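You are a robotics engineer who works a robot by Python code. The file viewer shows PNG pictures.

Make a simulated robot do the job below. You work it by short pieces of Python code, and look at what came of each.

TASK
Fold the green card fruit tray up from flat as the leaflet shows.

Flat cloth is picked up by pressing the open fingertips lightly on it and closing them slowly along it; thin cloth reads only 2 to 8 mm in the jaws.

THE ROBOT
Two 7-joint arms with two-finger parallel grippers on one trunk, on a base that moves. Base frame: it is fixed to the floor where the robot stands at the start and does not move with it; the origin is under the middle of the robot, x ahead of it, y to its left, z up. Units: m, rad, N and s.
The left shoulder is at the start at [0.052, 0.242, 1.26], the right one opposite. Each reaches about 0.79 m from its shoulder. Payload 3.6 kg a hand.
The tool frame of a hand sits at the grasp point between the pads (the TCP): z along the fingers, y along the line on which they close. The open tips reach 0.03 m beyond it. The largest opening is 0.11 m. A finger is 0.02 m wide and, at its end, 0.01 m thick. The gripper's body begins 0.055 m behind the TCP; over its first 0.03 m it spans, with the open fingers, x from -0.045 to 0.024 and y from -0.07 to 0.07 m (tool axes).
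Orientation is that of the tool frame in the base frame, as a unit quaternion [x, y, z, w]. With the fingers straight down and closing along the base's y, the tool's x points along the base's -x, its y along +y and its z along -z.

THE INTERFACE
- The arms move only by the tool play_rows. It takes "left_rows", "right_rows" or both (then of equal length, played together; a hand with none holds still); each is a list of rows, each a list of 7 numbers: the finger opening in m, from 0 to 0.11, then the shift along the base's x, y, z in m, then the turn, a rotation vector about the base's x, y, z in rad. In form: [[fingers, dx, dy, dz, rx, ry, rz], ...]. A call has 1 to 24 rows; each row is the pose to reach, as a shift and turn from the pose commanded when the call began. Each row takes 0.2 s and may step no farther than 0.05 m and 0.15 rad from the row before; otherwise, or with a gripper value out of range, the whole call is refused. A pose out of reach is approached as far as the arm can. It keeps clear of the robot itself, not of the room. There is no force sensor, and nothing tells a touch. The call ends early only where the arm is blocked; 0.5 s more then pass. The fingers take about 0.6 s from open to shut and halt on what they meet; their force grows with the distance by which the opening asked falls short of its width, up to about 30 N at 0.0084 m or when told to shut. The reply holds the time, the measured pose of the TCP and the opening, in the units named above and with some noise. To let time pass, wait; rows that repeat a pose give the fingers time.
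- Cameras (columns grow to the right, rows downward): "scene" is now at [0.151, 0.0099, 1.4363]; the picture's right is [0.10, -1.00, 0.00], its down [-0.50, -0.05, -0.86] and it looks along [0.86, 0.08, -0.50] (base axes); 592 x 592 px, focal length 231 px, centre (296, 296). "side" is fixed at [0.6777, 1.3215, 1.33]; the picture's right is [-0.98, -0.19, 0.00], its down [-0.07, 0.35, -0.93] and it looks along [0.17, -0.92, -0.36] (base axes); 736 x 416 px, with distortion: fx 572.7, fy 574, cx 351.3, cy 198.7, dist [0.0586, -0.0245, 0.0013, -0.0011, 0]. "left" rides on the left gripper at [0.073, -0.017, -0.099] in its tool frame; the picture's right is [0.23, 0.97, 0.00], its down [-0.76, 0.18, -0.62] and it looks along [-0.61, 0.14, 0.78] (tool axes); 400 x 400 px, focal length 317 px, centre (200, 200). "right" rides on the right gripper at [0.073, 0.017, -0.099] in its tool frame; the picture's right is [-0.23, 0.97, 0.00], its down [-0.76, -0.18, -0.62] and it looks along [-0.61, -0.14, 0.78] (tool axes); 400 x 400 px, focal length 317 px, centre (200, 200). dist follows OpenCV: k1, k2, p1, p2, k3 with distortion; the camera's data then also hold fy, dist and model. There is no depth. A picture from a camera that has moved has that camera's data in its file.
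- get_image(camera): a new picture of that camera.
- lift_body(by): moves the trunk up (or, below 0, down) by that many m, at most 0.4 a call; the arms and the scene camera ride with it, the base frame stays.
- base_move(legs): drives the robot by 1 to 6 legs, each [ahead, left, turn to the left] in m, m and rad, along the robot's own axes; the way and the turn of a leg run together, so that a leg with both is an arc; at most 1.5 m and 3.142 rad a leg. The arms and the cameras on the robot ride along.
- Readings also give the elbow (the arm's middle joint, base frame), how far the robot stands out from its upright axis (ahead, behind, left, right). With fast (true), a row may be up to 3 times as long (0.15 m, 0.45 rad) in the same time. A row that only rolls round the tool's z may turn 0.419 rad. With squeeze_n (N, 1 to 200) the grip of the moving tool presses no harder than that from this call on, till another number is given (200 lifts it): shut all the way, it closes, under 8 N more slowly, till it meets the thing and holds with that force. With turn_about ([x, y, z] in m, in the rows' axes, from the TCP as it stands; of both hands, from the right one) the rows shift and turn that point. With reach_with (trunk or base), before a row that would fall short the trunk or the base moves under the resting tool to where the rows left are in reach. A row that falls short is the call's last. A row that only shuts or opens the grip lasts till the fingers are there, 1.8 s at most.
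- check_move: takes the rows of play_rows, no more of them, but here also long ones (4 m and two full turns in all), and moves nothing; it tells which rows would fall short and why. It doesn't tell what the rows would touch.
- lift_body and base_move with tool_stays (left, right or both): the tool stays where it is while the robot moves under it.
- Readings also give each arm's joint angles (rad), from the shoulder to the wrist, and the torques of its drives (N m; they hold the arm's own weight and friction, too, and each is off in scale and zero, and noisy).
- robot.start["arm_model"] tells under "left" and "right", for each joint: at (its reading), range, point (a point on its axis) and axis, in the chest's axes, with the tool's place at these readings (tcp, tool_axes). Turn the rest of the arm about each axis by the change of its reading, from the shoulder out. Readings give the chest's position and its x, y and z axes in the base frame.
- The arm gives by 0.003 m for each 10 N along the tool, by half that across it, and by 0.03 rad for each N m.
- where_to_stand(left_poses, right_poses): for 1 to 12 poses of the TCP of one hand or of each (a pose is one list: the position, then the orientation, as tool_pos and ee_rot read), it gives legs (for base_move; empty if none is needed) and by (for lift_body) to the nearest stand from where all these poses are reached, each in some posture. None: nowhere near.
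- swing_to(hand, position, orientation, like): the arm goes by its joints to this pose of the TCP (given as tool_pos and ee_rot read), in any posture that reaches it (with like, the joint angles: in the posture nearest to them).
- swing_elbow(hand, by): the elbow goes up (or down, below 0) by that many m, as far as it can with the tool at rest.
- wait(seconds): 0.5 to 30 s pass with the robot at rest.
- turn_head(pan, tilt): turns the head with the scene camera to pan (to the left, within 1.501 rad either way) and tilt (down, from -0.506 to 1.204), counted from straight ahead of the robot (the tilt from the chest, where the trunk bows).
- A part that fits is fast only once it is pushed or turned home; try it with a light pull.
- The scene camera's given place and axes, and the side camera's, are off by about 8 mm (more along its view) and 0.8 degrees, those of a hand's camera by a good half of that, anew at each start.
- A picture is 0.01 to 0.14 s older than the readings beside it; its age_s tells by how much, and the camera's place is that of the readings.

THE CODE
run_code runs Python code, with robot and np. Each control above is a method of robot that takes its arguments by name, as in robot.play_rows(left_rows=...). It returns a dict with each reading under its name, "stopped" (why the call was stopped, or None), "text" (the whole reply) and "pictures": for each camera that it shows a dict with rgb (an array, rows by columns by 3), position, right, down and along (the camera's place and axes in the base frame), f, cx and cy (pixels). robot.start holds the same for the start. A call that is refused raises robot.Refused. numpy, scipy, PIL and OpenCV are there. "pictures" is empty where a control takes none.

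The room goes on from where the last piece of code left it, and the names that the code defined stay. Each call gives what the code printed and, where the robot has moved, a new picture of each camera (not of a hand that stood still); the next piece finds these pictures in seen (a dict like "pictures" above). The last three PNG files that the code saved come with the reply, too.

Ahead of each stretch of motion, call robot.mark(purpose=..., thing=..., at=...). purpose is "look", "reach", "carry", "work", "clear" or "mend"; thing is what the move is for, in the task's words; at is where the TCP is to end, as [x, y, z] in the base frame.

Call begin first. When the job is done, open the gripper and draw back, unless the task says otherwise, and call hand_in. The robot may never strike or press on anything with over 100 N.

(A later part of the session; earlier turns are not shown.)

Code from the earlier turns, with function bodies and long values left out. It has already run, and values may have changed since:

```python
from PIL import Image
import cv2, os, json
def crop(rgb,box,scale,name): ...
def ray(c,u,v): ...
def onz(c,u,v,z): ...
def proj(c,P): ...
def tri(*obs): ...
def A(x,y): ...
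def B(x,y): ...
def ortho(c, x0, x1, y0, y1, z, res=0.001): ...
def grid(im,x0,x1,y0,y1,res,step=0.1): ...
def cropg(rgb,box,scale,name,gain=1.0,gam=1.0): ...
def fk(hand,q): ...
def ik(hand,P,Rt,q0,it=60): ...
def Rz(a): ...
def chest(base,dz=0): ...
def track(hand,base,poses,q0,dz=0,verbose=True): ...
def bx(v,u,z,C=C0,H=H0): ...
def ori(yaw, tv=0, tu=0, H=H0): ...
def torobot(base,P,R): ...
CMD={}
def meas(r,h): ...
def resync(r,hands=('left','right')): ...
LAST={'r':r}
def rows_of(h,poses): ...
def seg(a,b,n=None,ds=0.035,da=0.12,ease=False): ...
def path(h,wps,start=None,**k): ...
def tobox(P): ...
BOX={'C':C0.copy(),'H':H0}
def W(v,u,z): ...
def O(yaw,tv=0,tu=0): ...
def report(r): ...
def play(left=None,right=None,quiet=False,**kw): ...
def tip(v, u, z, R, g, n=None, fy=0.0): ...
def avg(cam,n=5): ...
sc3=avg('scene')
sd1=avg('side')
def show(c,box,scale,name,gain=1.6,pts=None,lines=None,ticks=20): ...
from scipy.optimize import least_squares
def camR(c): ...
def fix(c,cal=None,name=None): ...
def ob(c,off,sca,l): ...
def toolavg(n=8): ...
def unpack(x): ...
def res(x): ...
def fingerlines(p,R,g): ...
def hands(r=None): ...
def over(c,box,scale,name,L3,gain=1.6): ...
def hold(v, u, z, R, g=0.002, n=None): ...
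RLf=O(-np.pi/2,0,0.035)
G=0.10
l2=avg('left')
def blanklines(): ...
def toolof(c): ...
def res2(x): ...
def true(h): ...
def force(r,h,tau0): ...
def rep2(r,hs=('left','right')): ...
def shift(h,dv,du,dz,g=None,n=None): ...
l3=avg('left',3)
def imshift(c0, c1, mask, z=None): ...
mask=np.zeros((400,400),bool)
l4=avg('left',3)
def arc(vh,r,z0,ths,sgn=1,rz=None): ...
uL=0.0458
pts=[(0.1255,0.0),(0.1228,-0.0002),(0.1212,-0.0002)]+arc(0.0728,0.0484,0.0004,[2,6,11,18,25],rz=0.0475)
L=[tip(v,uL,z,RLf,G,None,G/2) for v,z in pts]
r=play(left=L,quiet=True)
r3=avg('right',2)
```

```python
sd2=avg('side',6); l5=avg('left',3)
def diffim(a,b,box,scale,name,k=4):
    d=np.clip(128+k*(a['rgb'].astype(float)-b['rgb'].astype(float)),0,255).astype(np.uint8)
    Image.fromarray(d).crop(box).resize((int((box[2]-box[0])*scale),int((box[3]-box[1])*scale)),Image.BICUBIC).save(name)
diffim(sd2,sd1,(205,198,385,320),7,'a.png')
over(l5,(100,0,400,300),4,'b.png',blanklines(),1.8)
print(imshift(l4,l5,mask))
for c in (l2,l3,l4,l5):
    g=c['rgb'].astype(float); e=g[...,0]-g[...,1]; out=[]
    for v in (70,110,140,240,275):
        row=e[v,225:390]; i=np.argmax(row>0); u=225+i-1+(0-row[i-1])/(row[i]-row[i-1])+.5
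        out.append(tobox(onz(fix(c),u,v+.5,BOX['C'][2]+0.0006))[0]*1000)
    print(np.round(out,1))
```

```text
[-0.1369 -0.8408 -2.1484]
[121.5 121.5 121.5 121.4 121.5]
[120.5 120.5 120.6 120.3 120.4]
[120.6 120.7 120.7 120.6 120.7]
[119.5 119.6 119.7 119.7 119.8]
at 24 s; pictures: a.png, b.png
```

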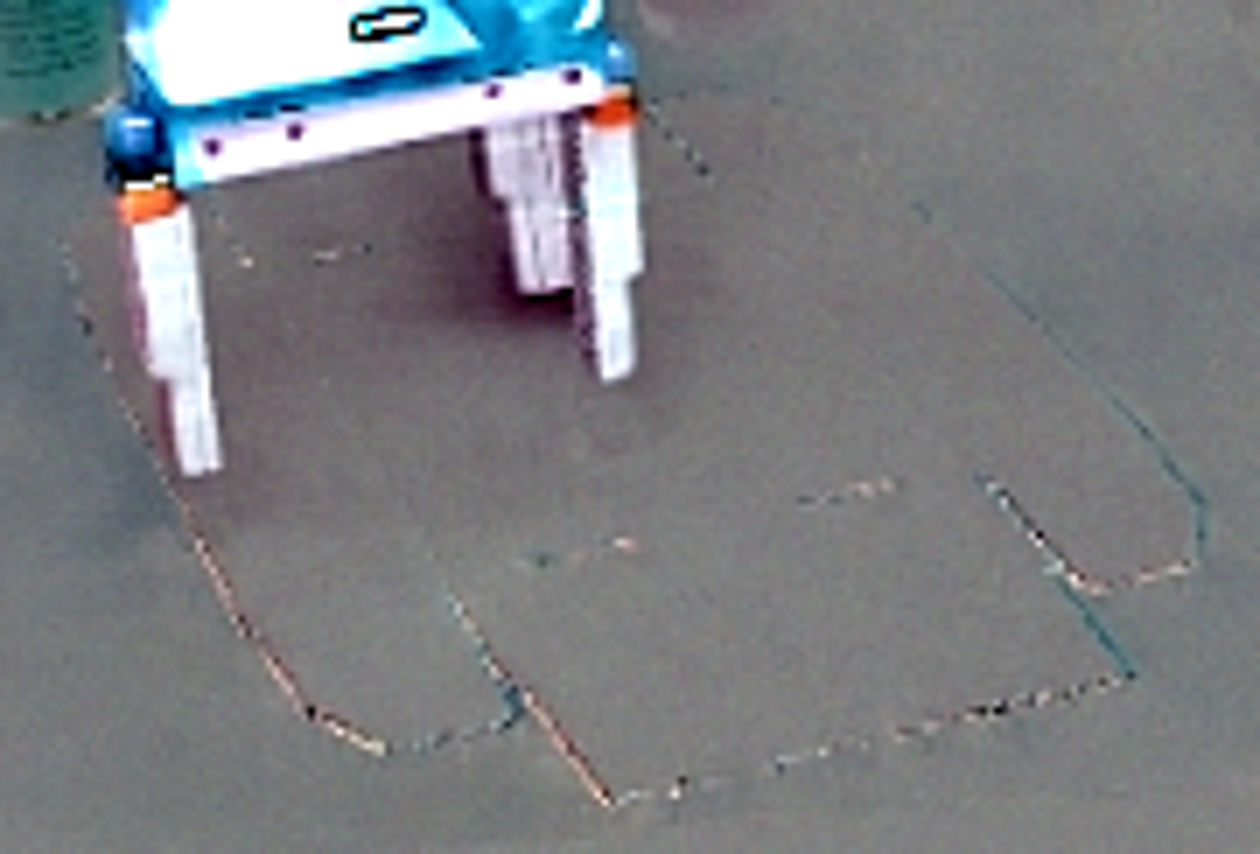

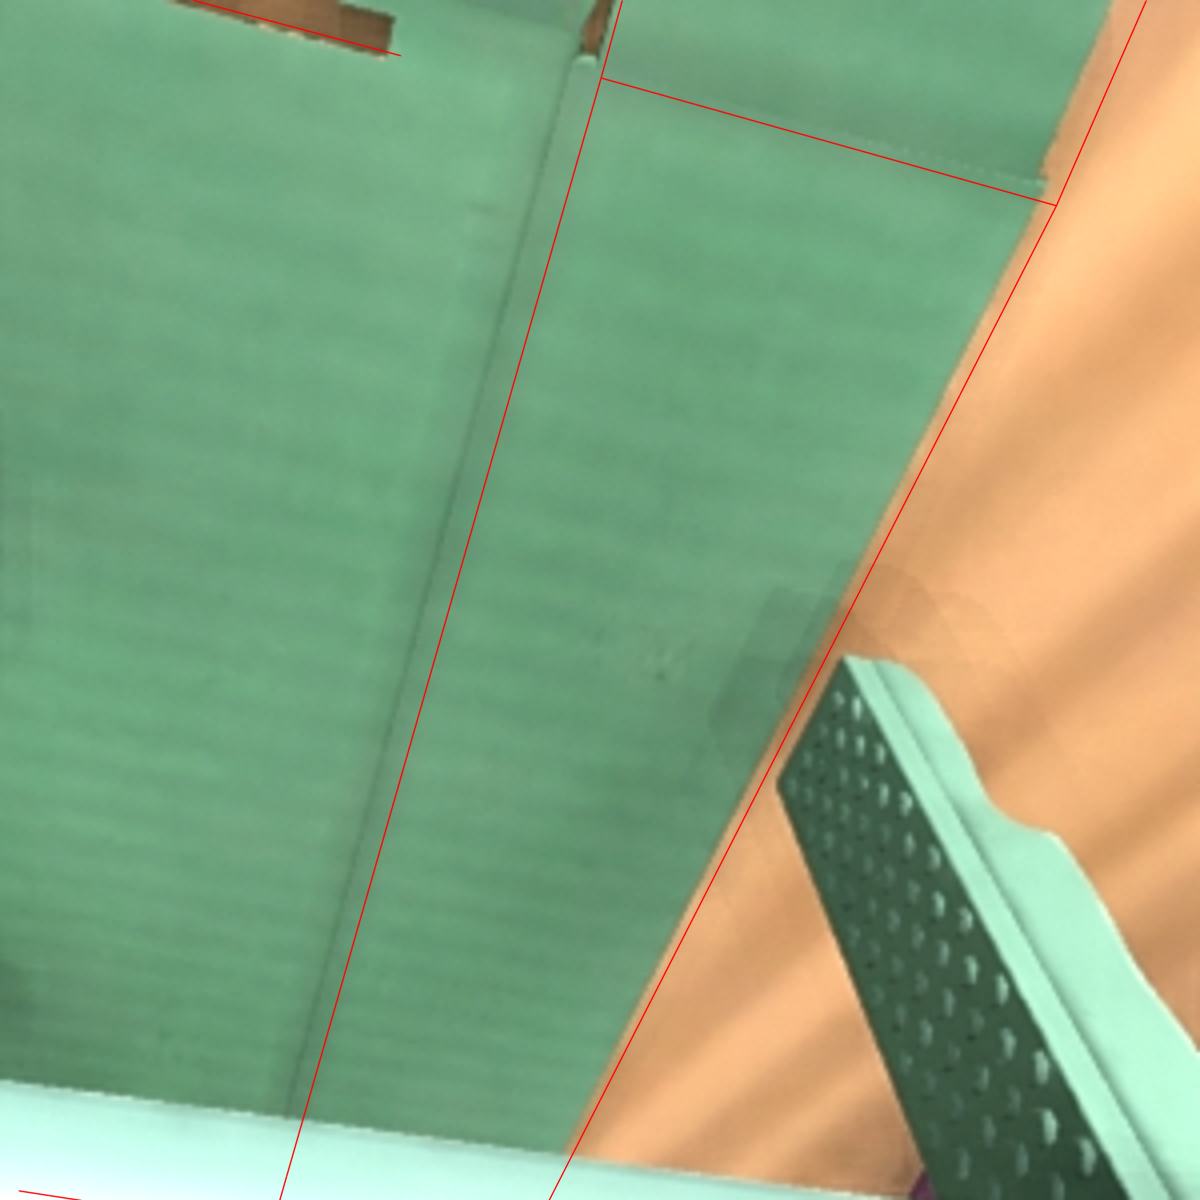

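```python
RLf=O(-np.pi/2,0,0.028); G=0.10; uL=0.038
L=path('left',[tip(0.126,uL,0.006,RLf,G,2,G/2),tip(0.1255,uL,0.0,RLf,G,2,G/2),tip(0.123,uL,-0.0005,RLf,G,1,G/2),tip(0.119,uL,-0.0005,RLf,G,2,G/2)])
robot.mark(purpose="mend",thing="far long wall of the tray",at=L[-1][0].tolist())
r=play(left=L,right=shift('right',0,0,-0.005,n=2),quiet=True); rep2(r)
l6=avg('left',3); r3=avg('right',3)
show(l6,(220,110,380,270),7,'a.png',1.8)
show(r3,(0,210,130,300),9,'b.png',1.6)
sd3=avg('side',4); diffim(sd3,sd2,(205,198,385,320),7,'c.png')
```

```text
left cmd [69.  38.   0.9] read [70.7 40.1  2. ] cam [70.1 40.   2.2] rot [ 0.002 -0.006  0.004] F [10.3  2.6  1.3] gap 0.1021
right cmd [  0.7 -44.4  -4.1] read [ -0.1 -43.7   4.1] cam [ -1.6 -45.8   3.8] rot [0.005 0.001 0.001] F [-8.4 -5.  28.6] gap 0.0002
at 25 s; pictures: scene, left, side, a.png, b.png, c.png
```

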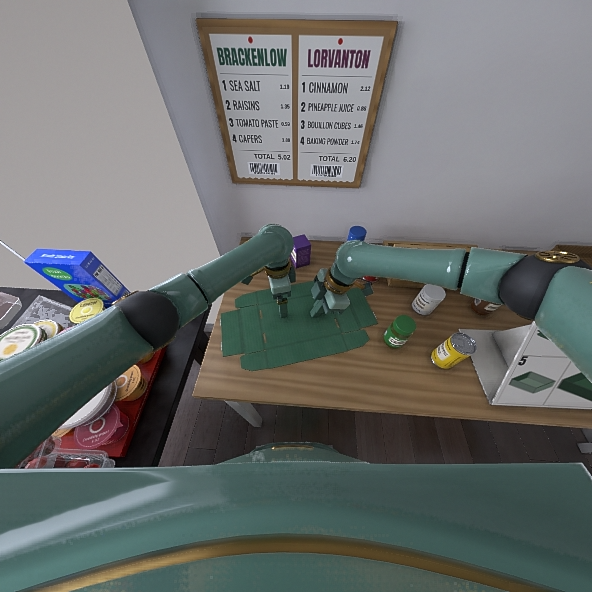

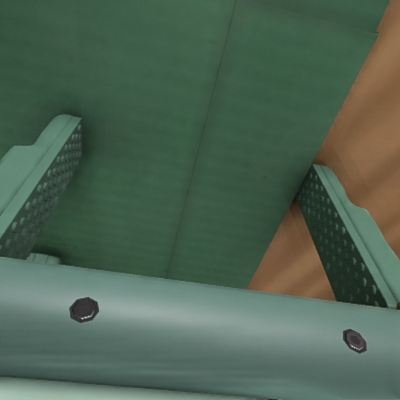

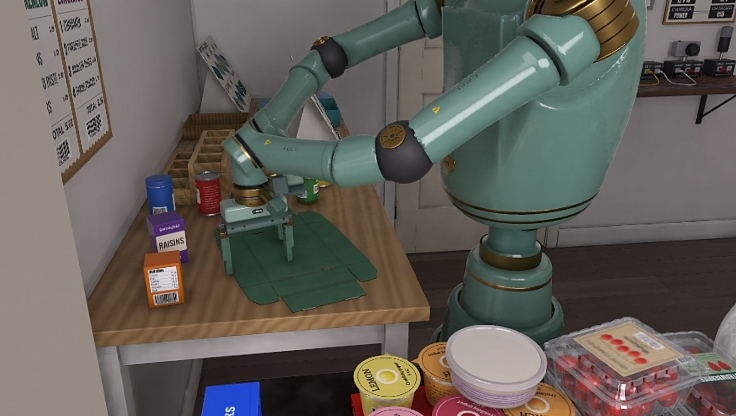

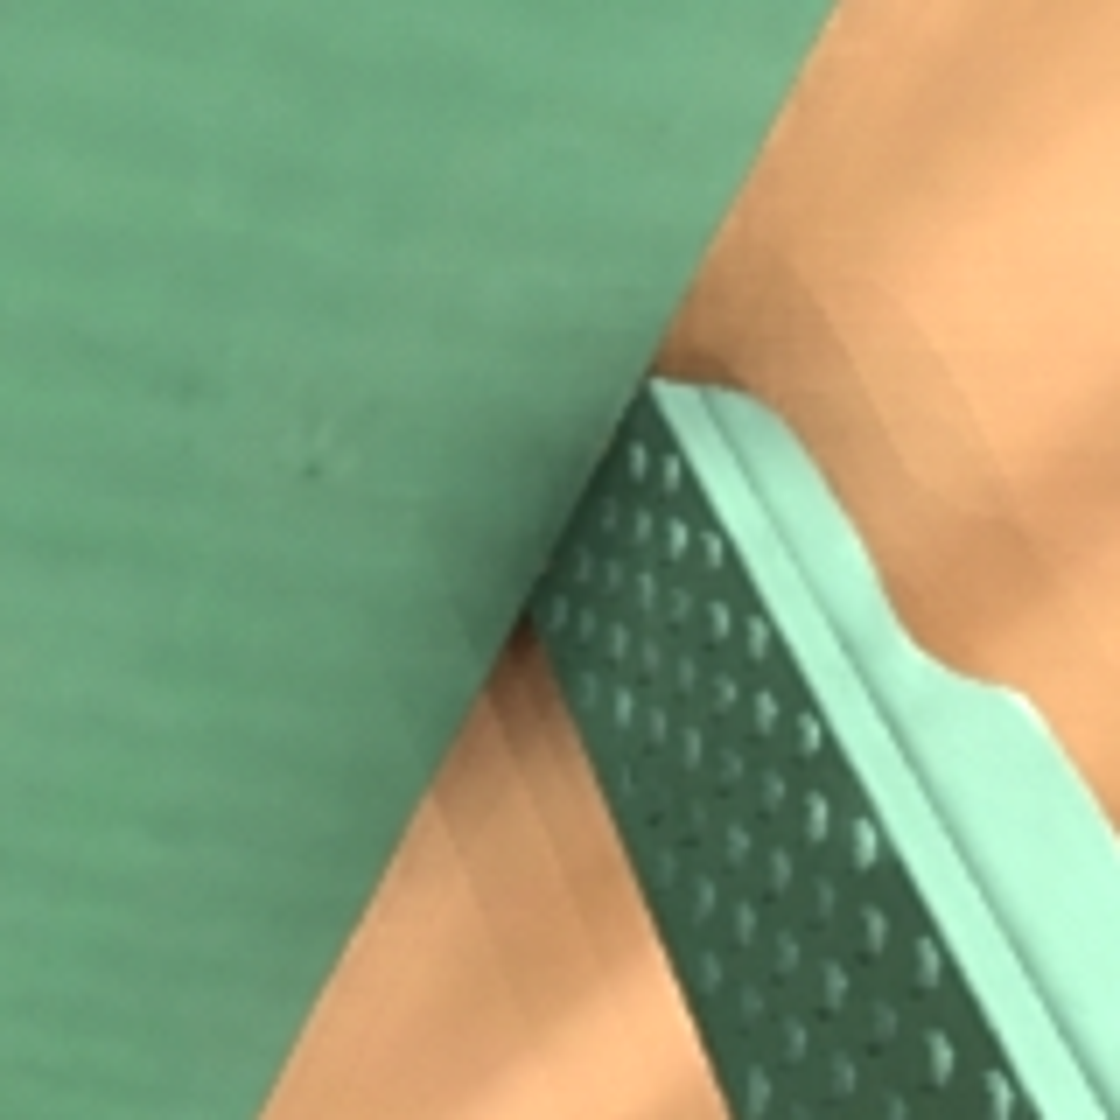

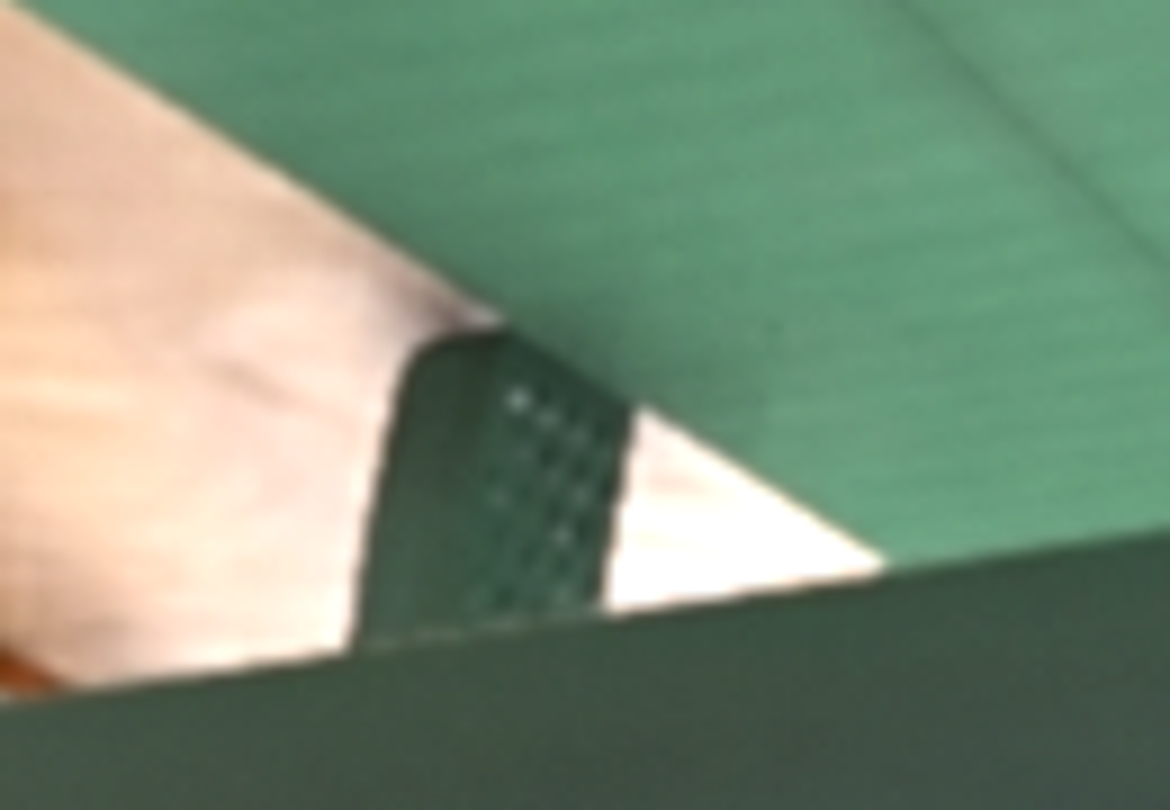

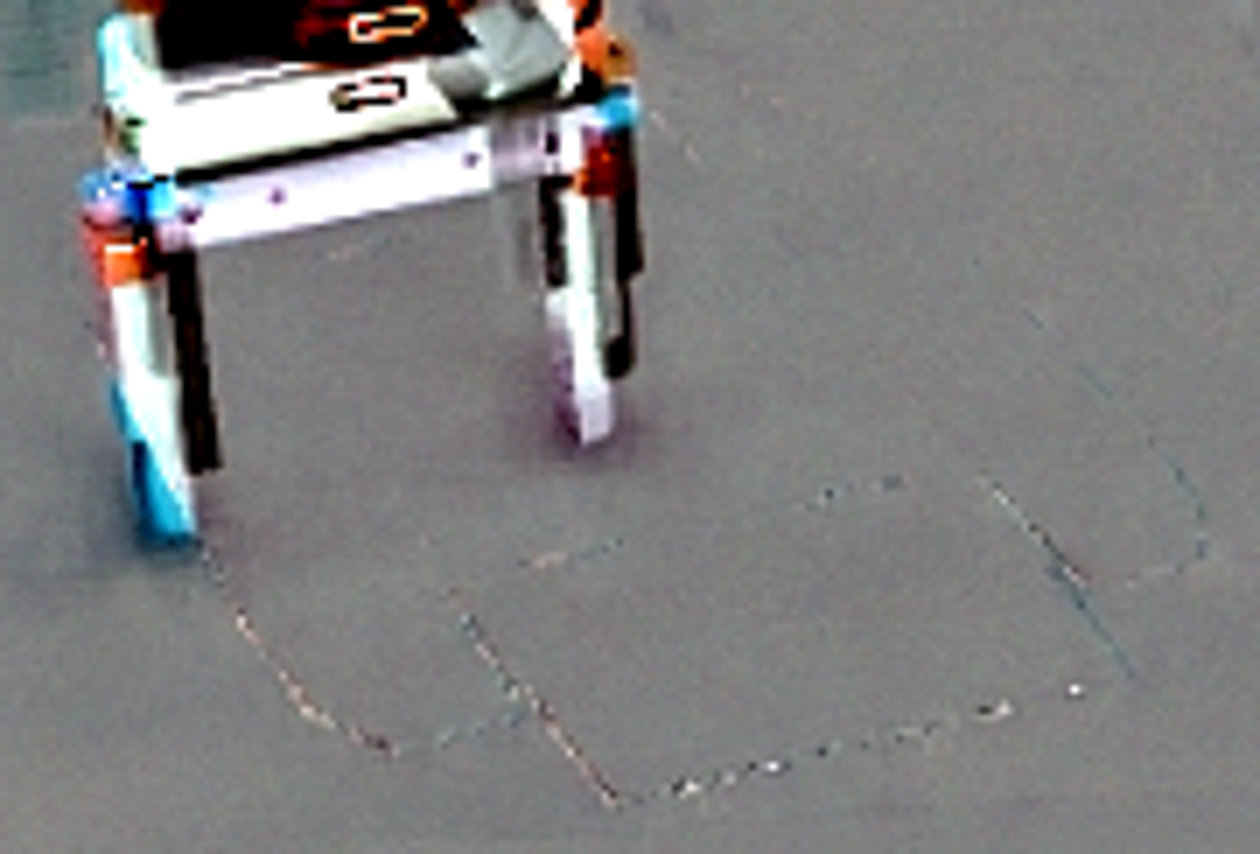

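```python
L=[tip(v,uL,z,RLf,G,None,G/2) for v,z in [(0.1185,0.002),(0.1180,0.0055),(0.1172,0.010)]]
robot.mark(purpose="work",thing="far long wall of the tray",at=L[-1][0].tolist())
r=play(left=L,quiet=True); rep2(r)
l7=avg('left',2); r4=avg('right',2)
show(l7,(220,110,380,270),7,'a.png',1.8)
show(r4,(0,130,200,300),6,'b.png',1.6)
```

```text
left cmd [67.2 38.  11.4] read [66.2 38.8 13.1] cam [65.7 37.6 12.5] rot [-0.001  0.003  0.001] F [-1.3  2.1  0.7] gap 0.1005
right cmd [  0.7 -44.4  -4.1] read [ -0.1 -43.6   4.1] cam [ -1.5 -45.7   3.8] rot [ 0.005 -0.003  0.   ] F [-3.3 -2.4 24.6] gap 0.0002
at 27 s; pictures: scene, left, side, a.png, b.png
```

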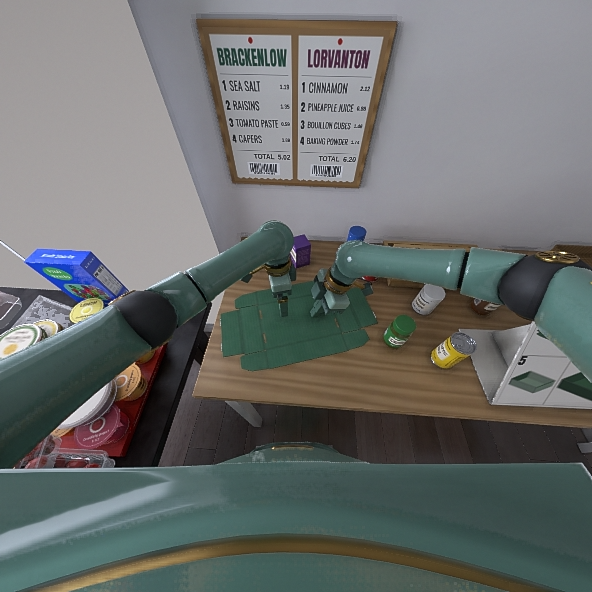

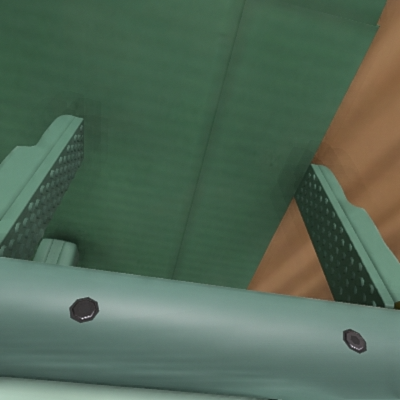

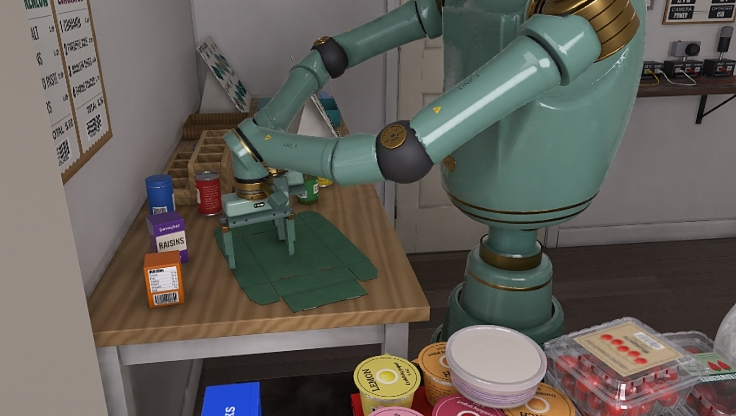

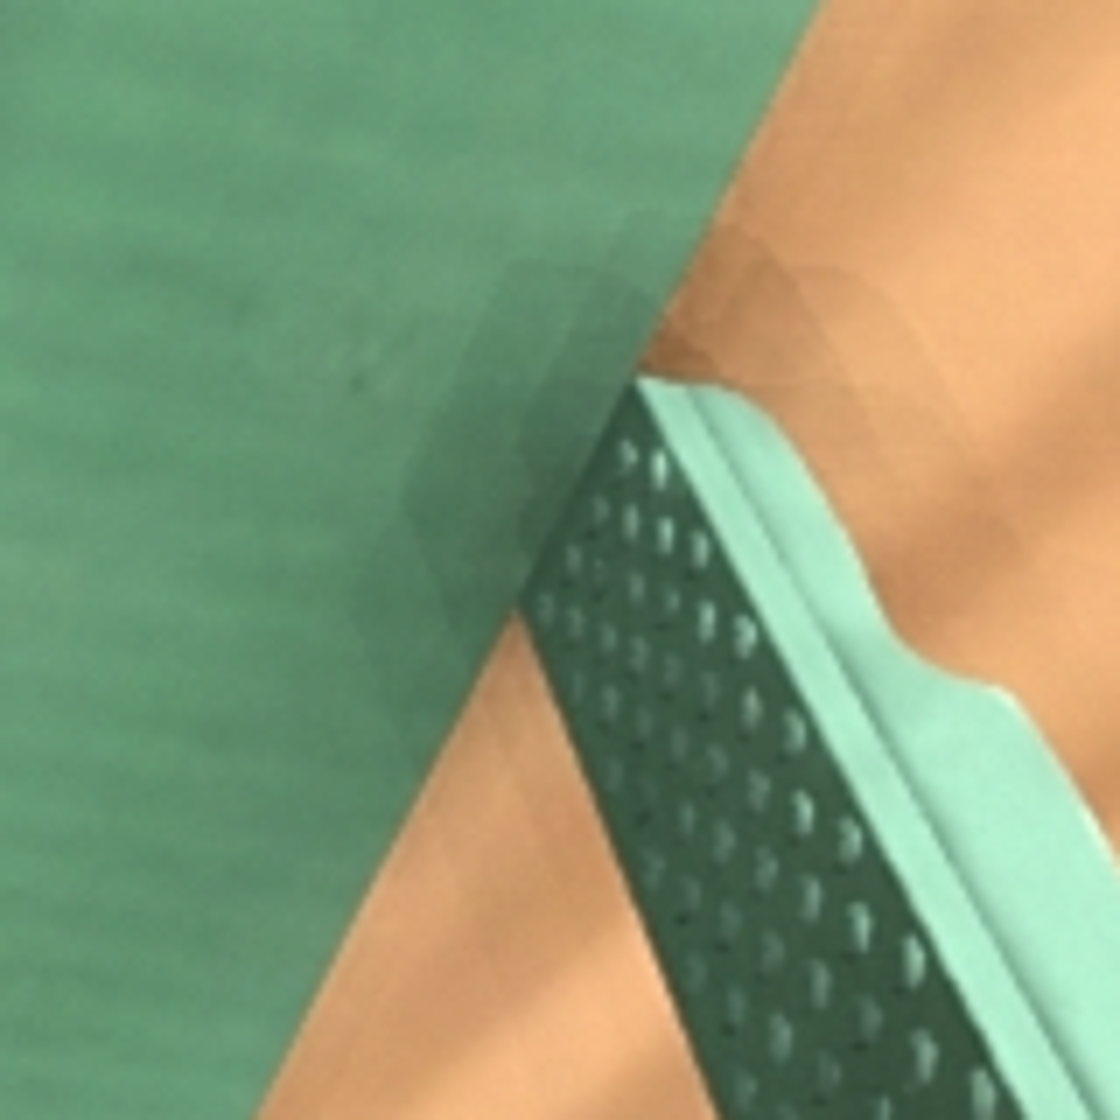

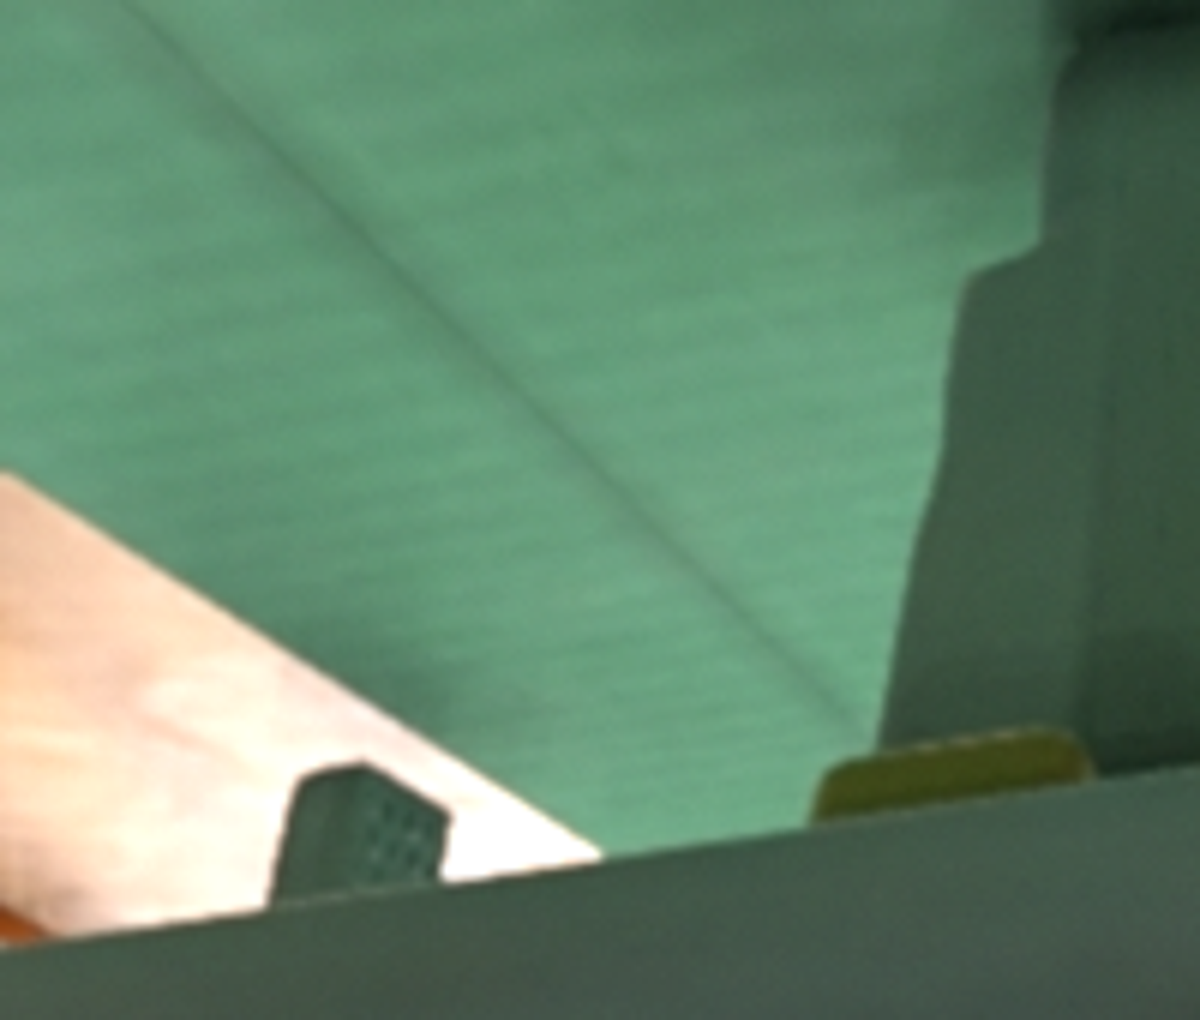

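```python
sd4=avg('side',6); sc4=avg('scene',4)
diffim(sd4,sd3,(205,198,385,320),7,'a.png',3)
show(sd4,(205,198,385,320),8,'b.png',2.0)
show(sc4,(210,260,390,380),8,'c.png',1.7)
```

```text
at 27 s; pictures: a.png, b.png, c.png
```

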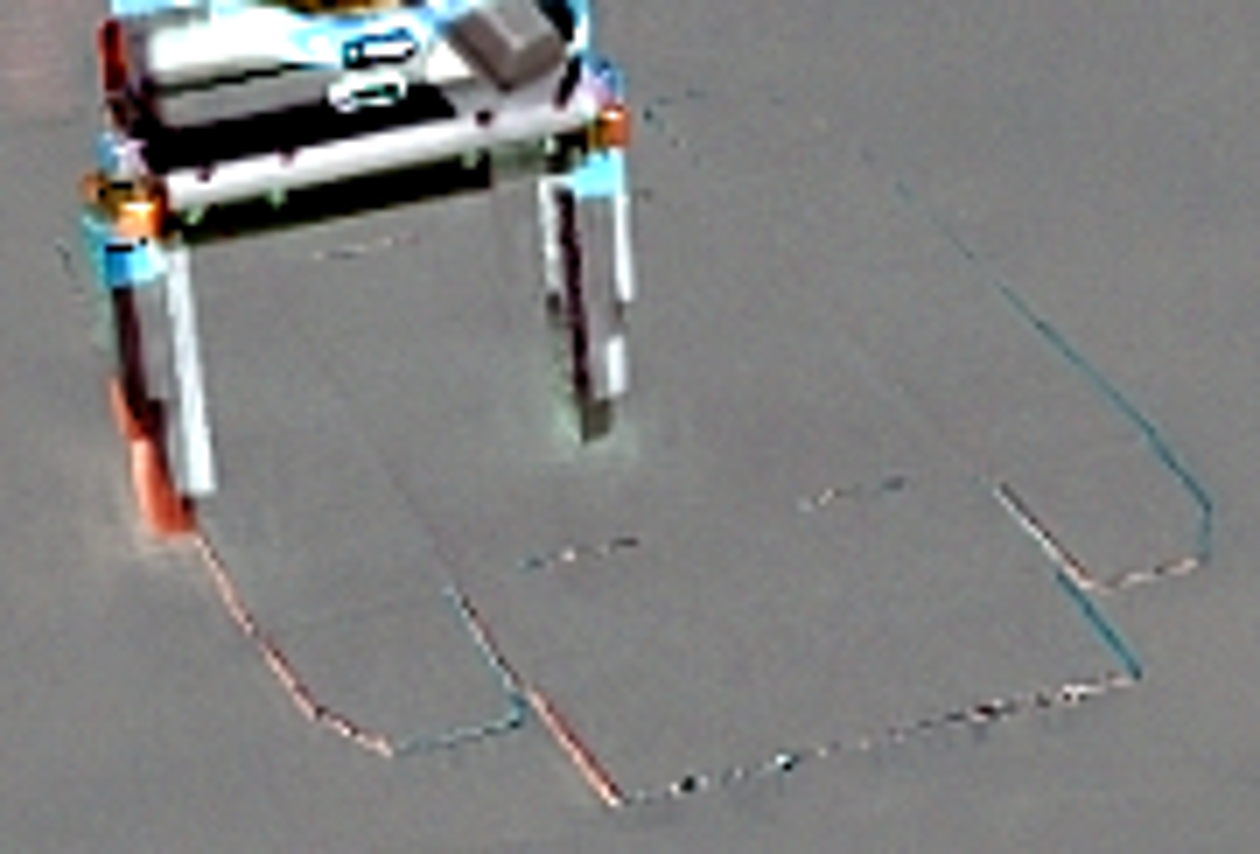

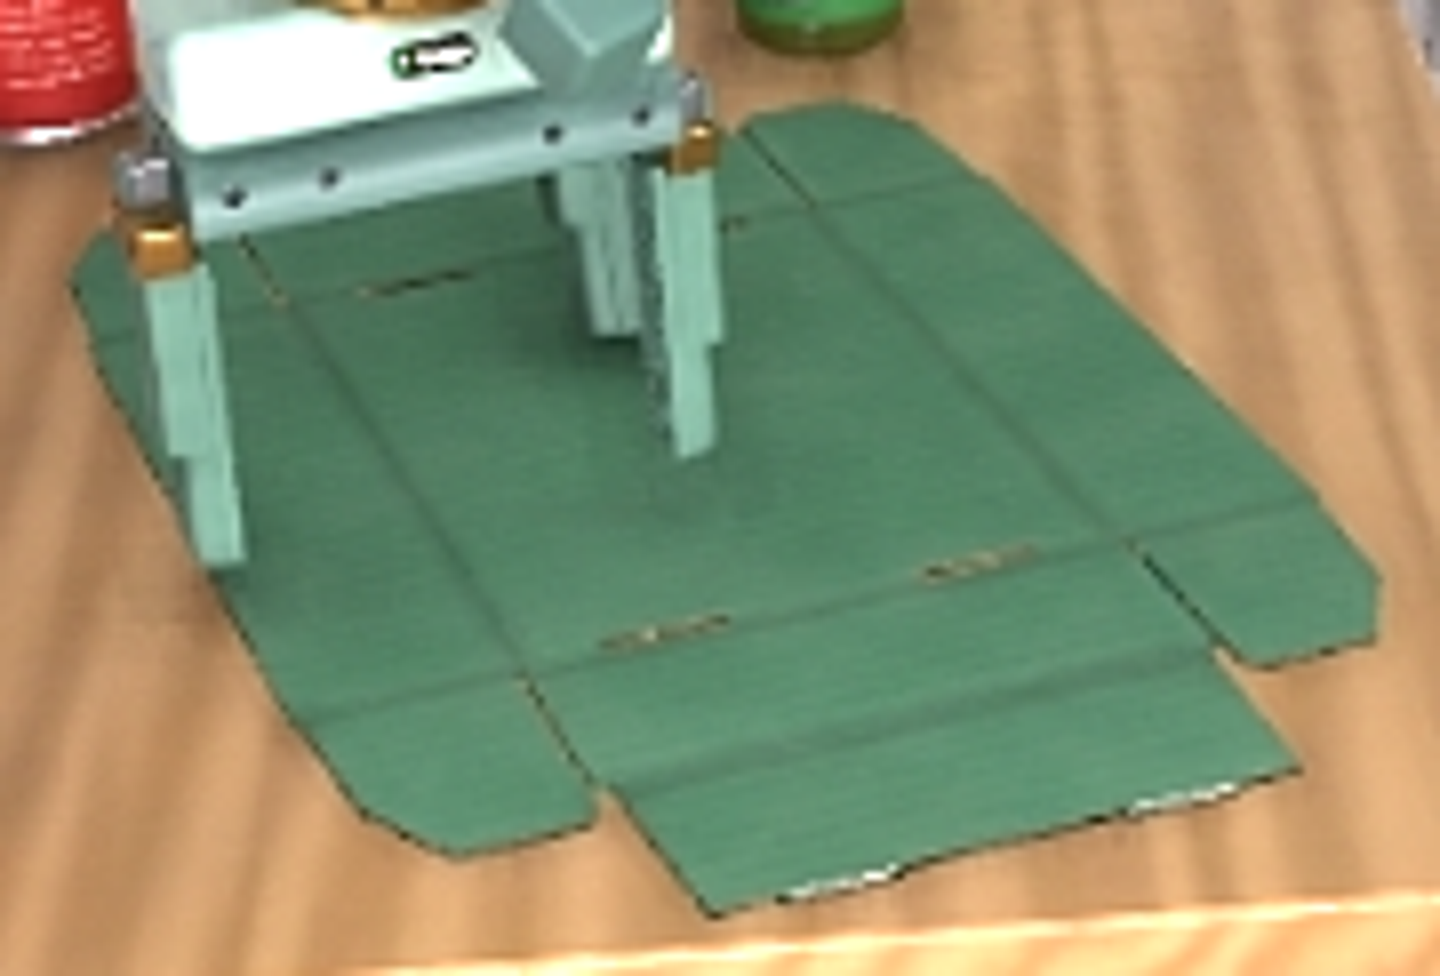

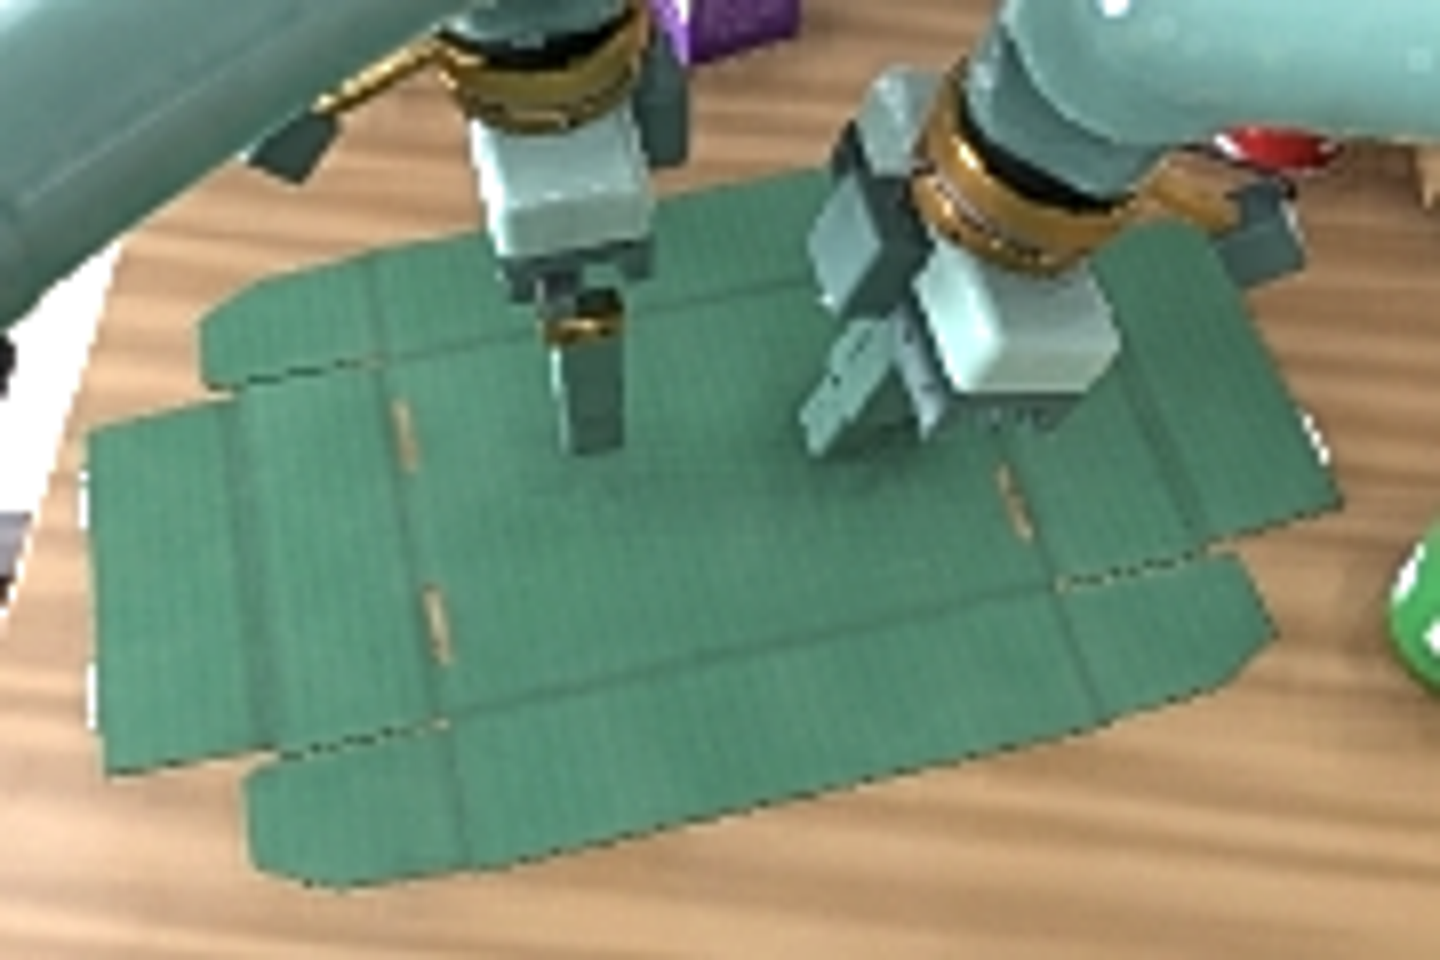

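```python
ZC=0.8206; ZTB=0.819
b=(0.6,1.35,0.0,0.95)
Image.fromarray(grid(np.clip(ortho(fix(sc3),*b,ZTB,0.0008)*1.3,0,255).astype(np.uint8),*b,0.0008)).save('a.png')
Image.fromarray(grid(np.clip(ortho(fix(sd1),*b,ZTB,0.0008)*1.5,0,255).astype(np.uint8),*b,0.0008)).save('b.png')
```

```text
at 27 s; pictures: a.png, b.png
```

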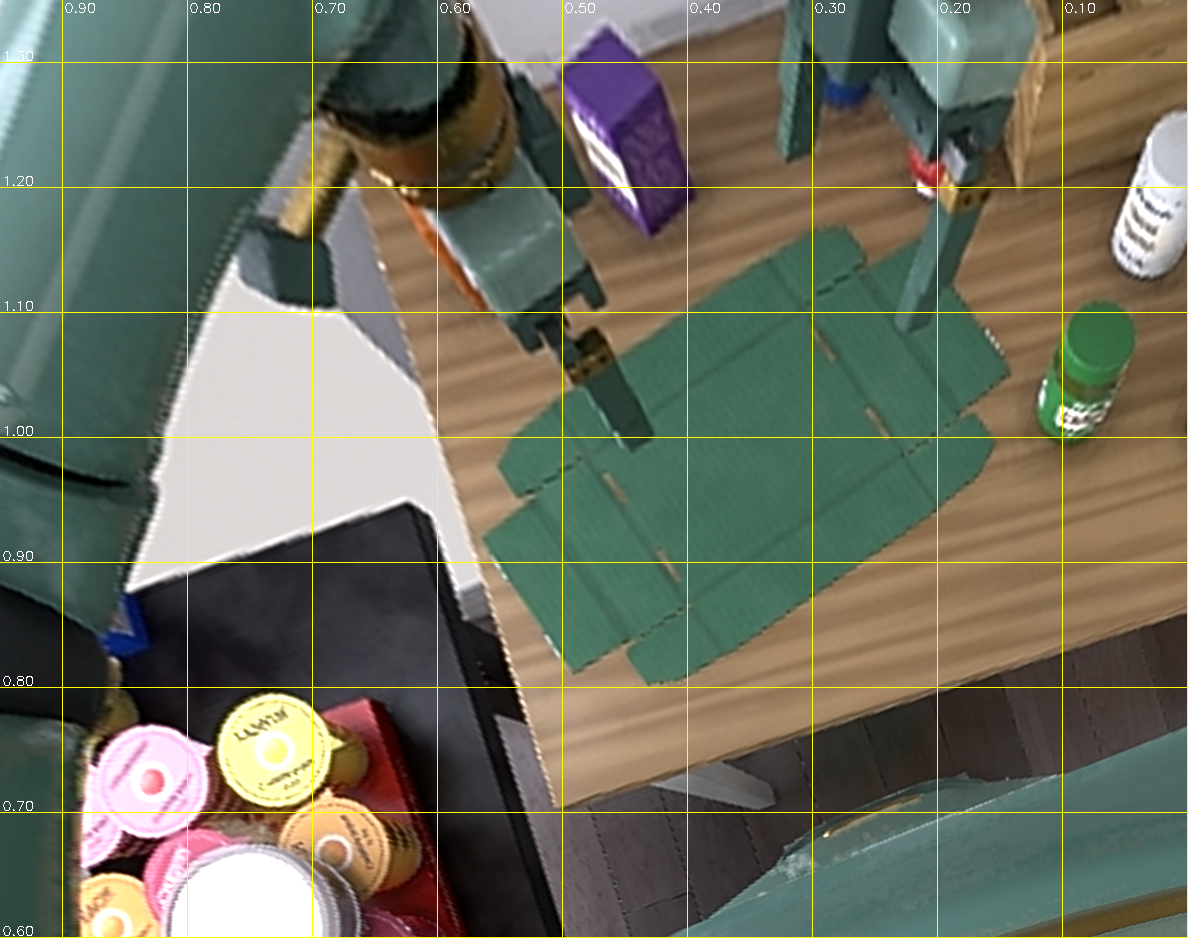

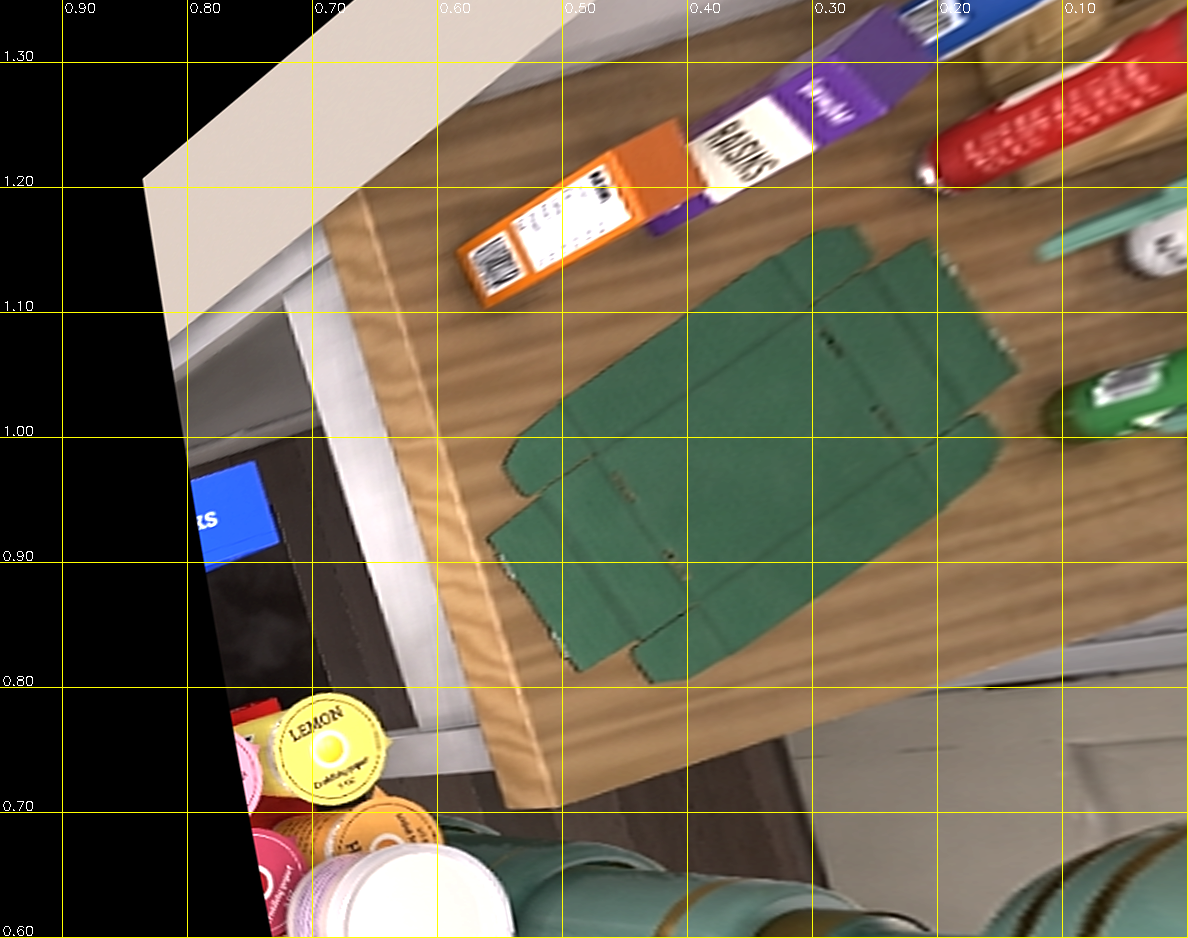

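```python
HT=0.305; T0=np.array([0.704,0.506,ZC])
def TW(a,b,z=0): return T0+Rz(HT)@np.array([a,b,z])
def totab(P): return Rz(-HT)@(np.array(P)-T0)
X,e=tri((fix(sc3),90,307),(fix(sd1),386,377)); print('lemon',X,e,totab(X))
X,e=tri((fix(sc3),131,347),(fix(sd1),386,377)); print('lemon',X,e,totab(X))
X,e=tri((fix(sc3),126,379),(fix(sd1),448,358)); print('orange cup',X,e,totab(X))
X,e=tri((fix(sc3),76,396),(fix(sd1),496,355)); print('tub',X,e,totab(X))
X,e=tri((fix(sc3),79,252),(fix(sd1),259,382)); print('blue',X,e,totab(X))
X,e=tri((fix(sc3),60,268),(fix(sd1),259,382)); print('blue',X,e,totab(X))
print('now',totab(BOX['C']))
r=LAST['r']; CH=(np.array(r['chest position']),np.array(r['chest axes']).T)
save=dict(BOX)
for a0 in (0.16,0.18):
    BOX.update(C=TW(a0,-0.088),H=HT); print(a0)
    track('left',CH,[tip(0,0.038,0,O(-np.pi/2),.1)[:2],tip(0.13,0.102,-0.008,O(-np.pi/2,0,0.35),.11,None,.055)[:2],tip(0.04,0.102,0.03,O(-np.pi/2,0,0.1),.11,None,.055)[:2],tip(-0.13,0.102,-0.008,O(-np.pi/2,0,-0.35),.11,None,-.055)[:2]],r['left_joint angles'])
    track('right',CH,[hold(0,-0.044,0,O(np.pi/2,0.35))[:2]],r['right_joint angles'])
BOX.update(save)
```

```text
lemon [0.7568 0.805  0.9163] [0.019333970278601093, 0.0193339702786011] [0.1401 0.2694 0.0957]
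lemon [0.7461 0.71   0.8355] [0.0029578554702975367, 0.0029578554702973272] [0.1014 0.1819 0.0149]
orange cup [0.6745 0.6592 0.8379] [0.0031085414411586554, 0.0031085414411585128] [0.0179 0.1549 0.0173]
tub [0.6135 0.697  0.8786] [6.535782963926971e-05, 6.53578296394659e-05] [-0.029   0.2094  0.058 ]
blue [0.8604 0.8976 0.9714] [0.014887788380874754, 0.014887788380874884] [0.2668 0.3265 0.1508]
blue [0.8319 0.9095 0.9715] [0.010929615985024057, 0.010929615985023988] [0.2431 0.3465 0.1509]
now [ 0.2211 -0.2318 -0.0006]
0.16
left [ 0.73  0.57 -1.04  1.73  1.47 -1.96 -0.08] err 0.0000 elbow [0.61 0.64 1.05]
left [ 1.03  0.32 -1.    0.85  1.79 -2.18 -0.47] err 0.0000 elbow [0.72 0.6  1.1 ]
left [ 0.77  0.74 -0.99  1.78  1.72 -2.07 -0.11] err 0.0000 elbow [0.59 0.68 1.08]
left [ 0.31  0.98 -0.93  2.25  0.89 -1.57 -0.09] err 0.0000 elbow [0.47 0.68 1.08]
right [ 1.26  0.11 -1.82  1.42  1.51 -1.04  0.2 ] err 0.0000 elbow [0.96 0.09 1.13]
0.18
left [ 0.76  0.54 -1.03  1.65  1.47 -1.95 -0.13] err 0.0000 elbow [0.63 0.63 1.05]
left [ 1.1   0.22 -0.99  0.63  1.71 -2.12 -0.61] err 0.0001 elbow [0.74 0.58 1.11]
left [ 0.79  0.69 -0.97  1.7   1.72 -2.09 -0.15] err 0.0000 elbow [0.6  0.67 1.08]
left [ 0.34  0.93 -0.91  2.19  0.93 -1.58 -0.13] err 0.0000 elbow [0.48 0.68 1.07]
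right [ 1.26  0.09 -1.81  1.33  1.57 -1.04  0.1 ] err 0.0000 elbow [0.95 0.09 1.14]
at 27 s; pictures: none, as the robot has not moved
```

```python
R0L=O(-np.pi/2)
L=path('left',[tip(0.02,0.038,0.012,R0L,0.075,2),tip(0.0,0.038,0.006,R0L,0.07,1),tip(0,0.038,-0.0015,R0L,0.07,2)])
Rr=shift('right',0,0,0.008,n=5)
robot.mark(purpose="mend",thing="floor of the tray",at=L[-1][0].tolist())
r=play(left=L,right=Rr,quiet=True); rep2(r)
def rigid(h,Ca,Ha,Cb,Hb,n):
    p,R,g=CMD[h]; out=[]
    for i in range(1,n+1):
        s=i/n; s=0.5*s+0.5*(3*s*s-2*s**3)
        Q=Rz((Hb-Ha)*s); out.append((Ca+(Cb-Ca)*s+Q@(p-Ca),Q@R,g))
    return out
Ca=W(-0.0007,0,0); Ha=0.616; Cb=TW(0.18,-0.088); Cb[2]=Ca[2]
L=rigid('left',Ca,Ha,Cb,HT,9); Rr=rigid('right',Ca,Ha,Cb,HT,9)
robot.mark(purpose="carry",thing="green card fruit tray",at=L[-1][0].tolist())
r=play(left=L,right=Rr,quiet=True)
BOX.update(C=Cb.copy(),H=HT); rep2(r); report(r)
```

```text
left cmd [ 0.  38.  -1.5] read [ 0.5 38.6  1.6] cam [-0.9 37.6  1. ] rot [0.003 0.002 0.001] F [1.  1.6 8.8] gap 0.0703
right cmd [  0.7 -44.4   3.9] read [ -0.1 -43.5   4.3] cam [ -1.3 -45.8   3.4] rot [ 0.002 -0.004 -0.   ] F [-1.1 -1.6  6.9] gap 0.0002
STOPPED time: 29.6
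left_tool_pos: [0.9335, 0.4378, 0.852]
left_ee_rot: [0.523, 0.853, -0.001, 0.002]
left_finger_gap: 0.0701
left_joint angles: [0.829, 0.314, -1.103, 1.508, 1.442, -1.986, 0.147]
left_joint torques: [12.4, 0.11, 4.71, 4.21, -0.13, -0.05, -0.02]
left_elbow: [0.6806, 0.5803, 1.0477]
right_tool_pos: [0.9742, 0.3561, 0.8538]
right_ee_rot: [0.843, -0.511, -0.147, -0.087]
right_finger_gap: 0.0139
right_joint angles: [1.278, 0.304, -1.772, 1.391, 1.737, -1.072, -0.288]
right_joint torques: [16.27, 0.9, 7.47, 1.64, -0.01, 0.16, -0.11]
right_elbow: [0.9773, 0.0314, 1.1401]
left joints allow a turn about the tool's z of: [3.142, -3.142]
right joints allow a turn about the tool's z of: [3.84, -2.618]
trunk travel left (down, up): [-0.378, 0.385]
robot x, y, heading: [0.5492, 0.1911, 0.387]
stands out: [0.515, 0.285, 0.387, 0.379]
chest position: [0.5818, 0.2022, 1.2639]
chest axes: [[0.9223, 0.3765, -0.0876], [-0.3779, 0.9259, 0.0008], [0.0814, 0.0324, 0.9962]]
head pan, tilt: [-0.002, 0.948]
stopped in row 6 (right hand): the arm was blocked; the commanded pose is now the measured one
left cmd [ 1.3 38.  -1.5] read [ 18.5 -46.1   2. ] cam [ 17.1 -44.7   1.7] rot [-0.005  0.001  0.177] F [ 4.  -2.9  1. ] gap 0.0701
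right cmd [  0.7 -44.4   3.9] read [  30.8 -126.2    5.6] cam [  31.2 -128.7    4.4] rot [-0.008  0.001  0.185] F [-1.8 -1.7  4.6] gap 0.0139
left tip(v,u,z) [ 18.5 -46.1   2. ] meas-cmd mm [ 17.2 -84.    3.5] rot [-0.004 -0.001  0.18 ] gap 0.0701 elbow [0.6806, 0.5803, 1.0477]
   q [0.829, 0.314, -1.103, 1.508, 1.442, -1.986, 0.147] tau [12.4, 0.11, 4.71, 4.21, -0.13, -0.05, -0.02]
right tip(v,u,z) [  30.8 -126.2    5.6] meas-cmd mm [ 32.1 -81.4   1.8] rot [-0.007  0.003  0.189] gap 0.0139 elbow [0.9773, 0.0314, 1.1401]
   q [1.278, 0.304, -1.772, 1.391, 1.737, -1.072, -0.288] tau [16.27, 0.9, 7.47, 1.64, -0.01, 0.16, -0.11]
t 29.6 stopped stopped in row 6 (right hand): the arm was blocked; the commanded pose is now the measured one chest [0.5818, 0.2022, 1.2639]
at 30 s; pictures: scene, right, left, side
```

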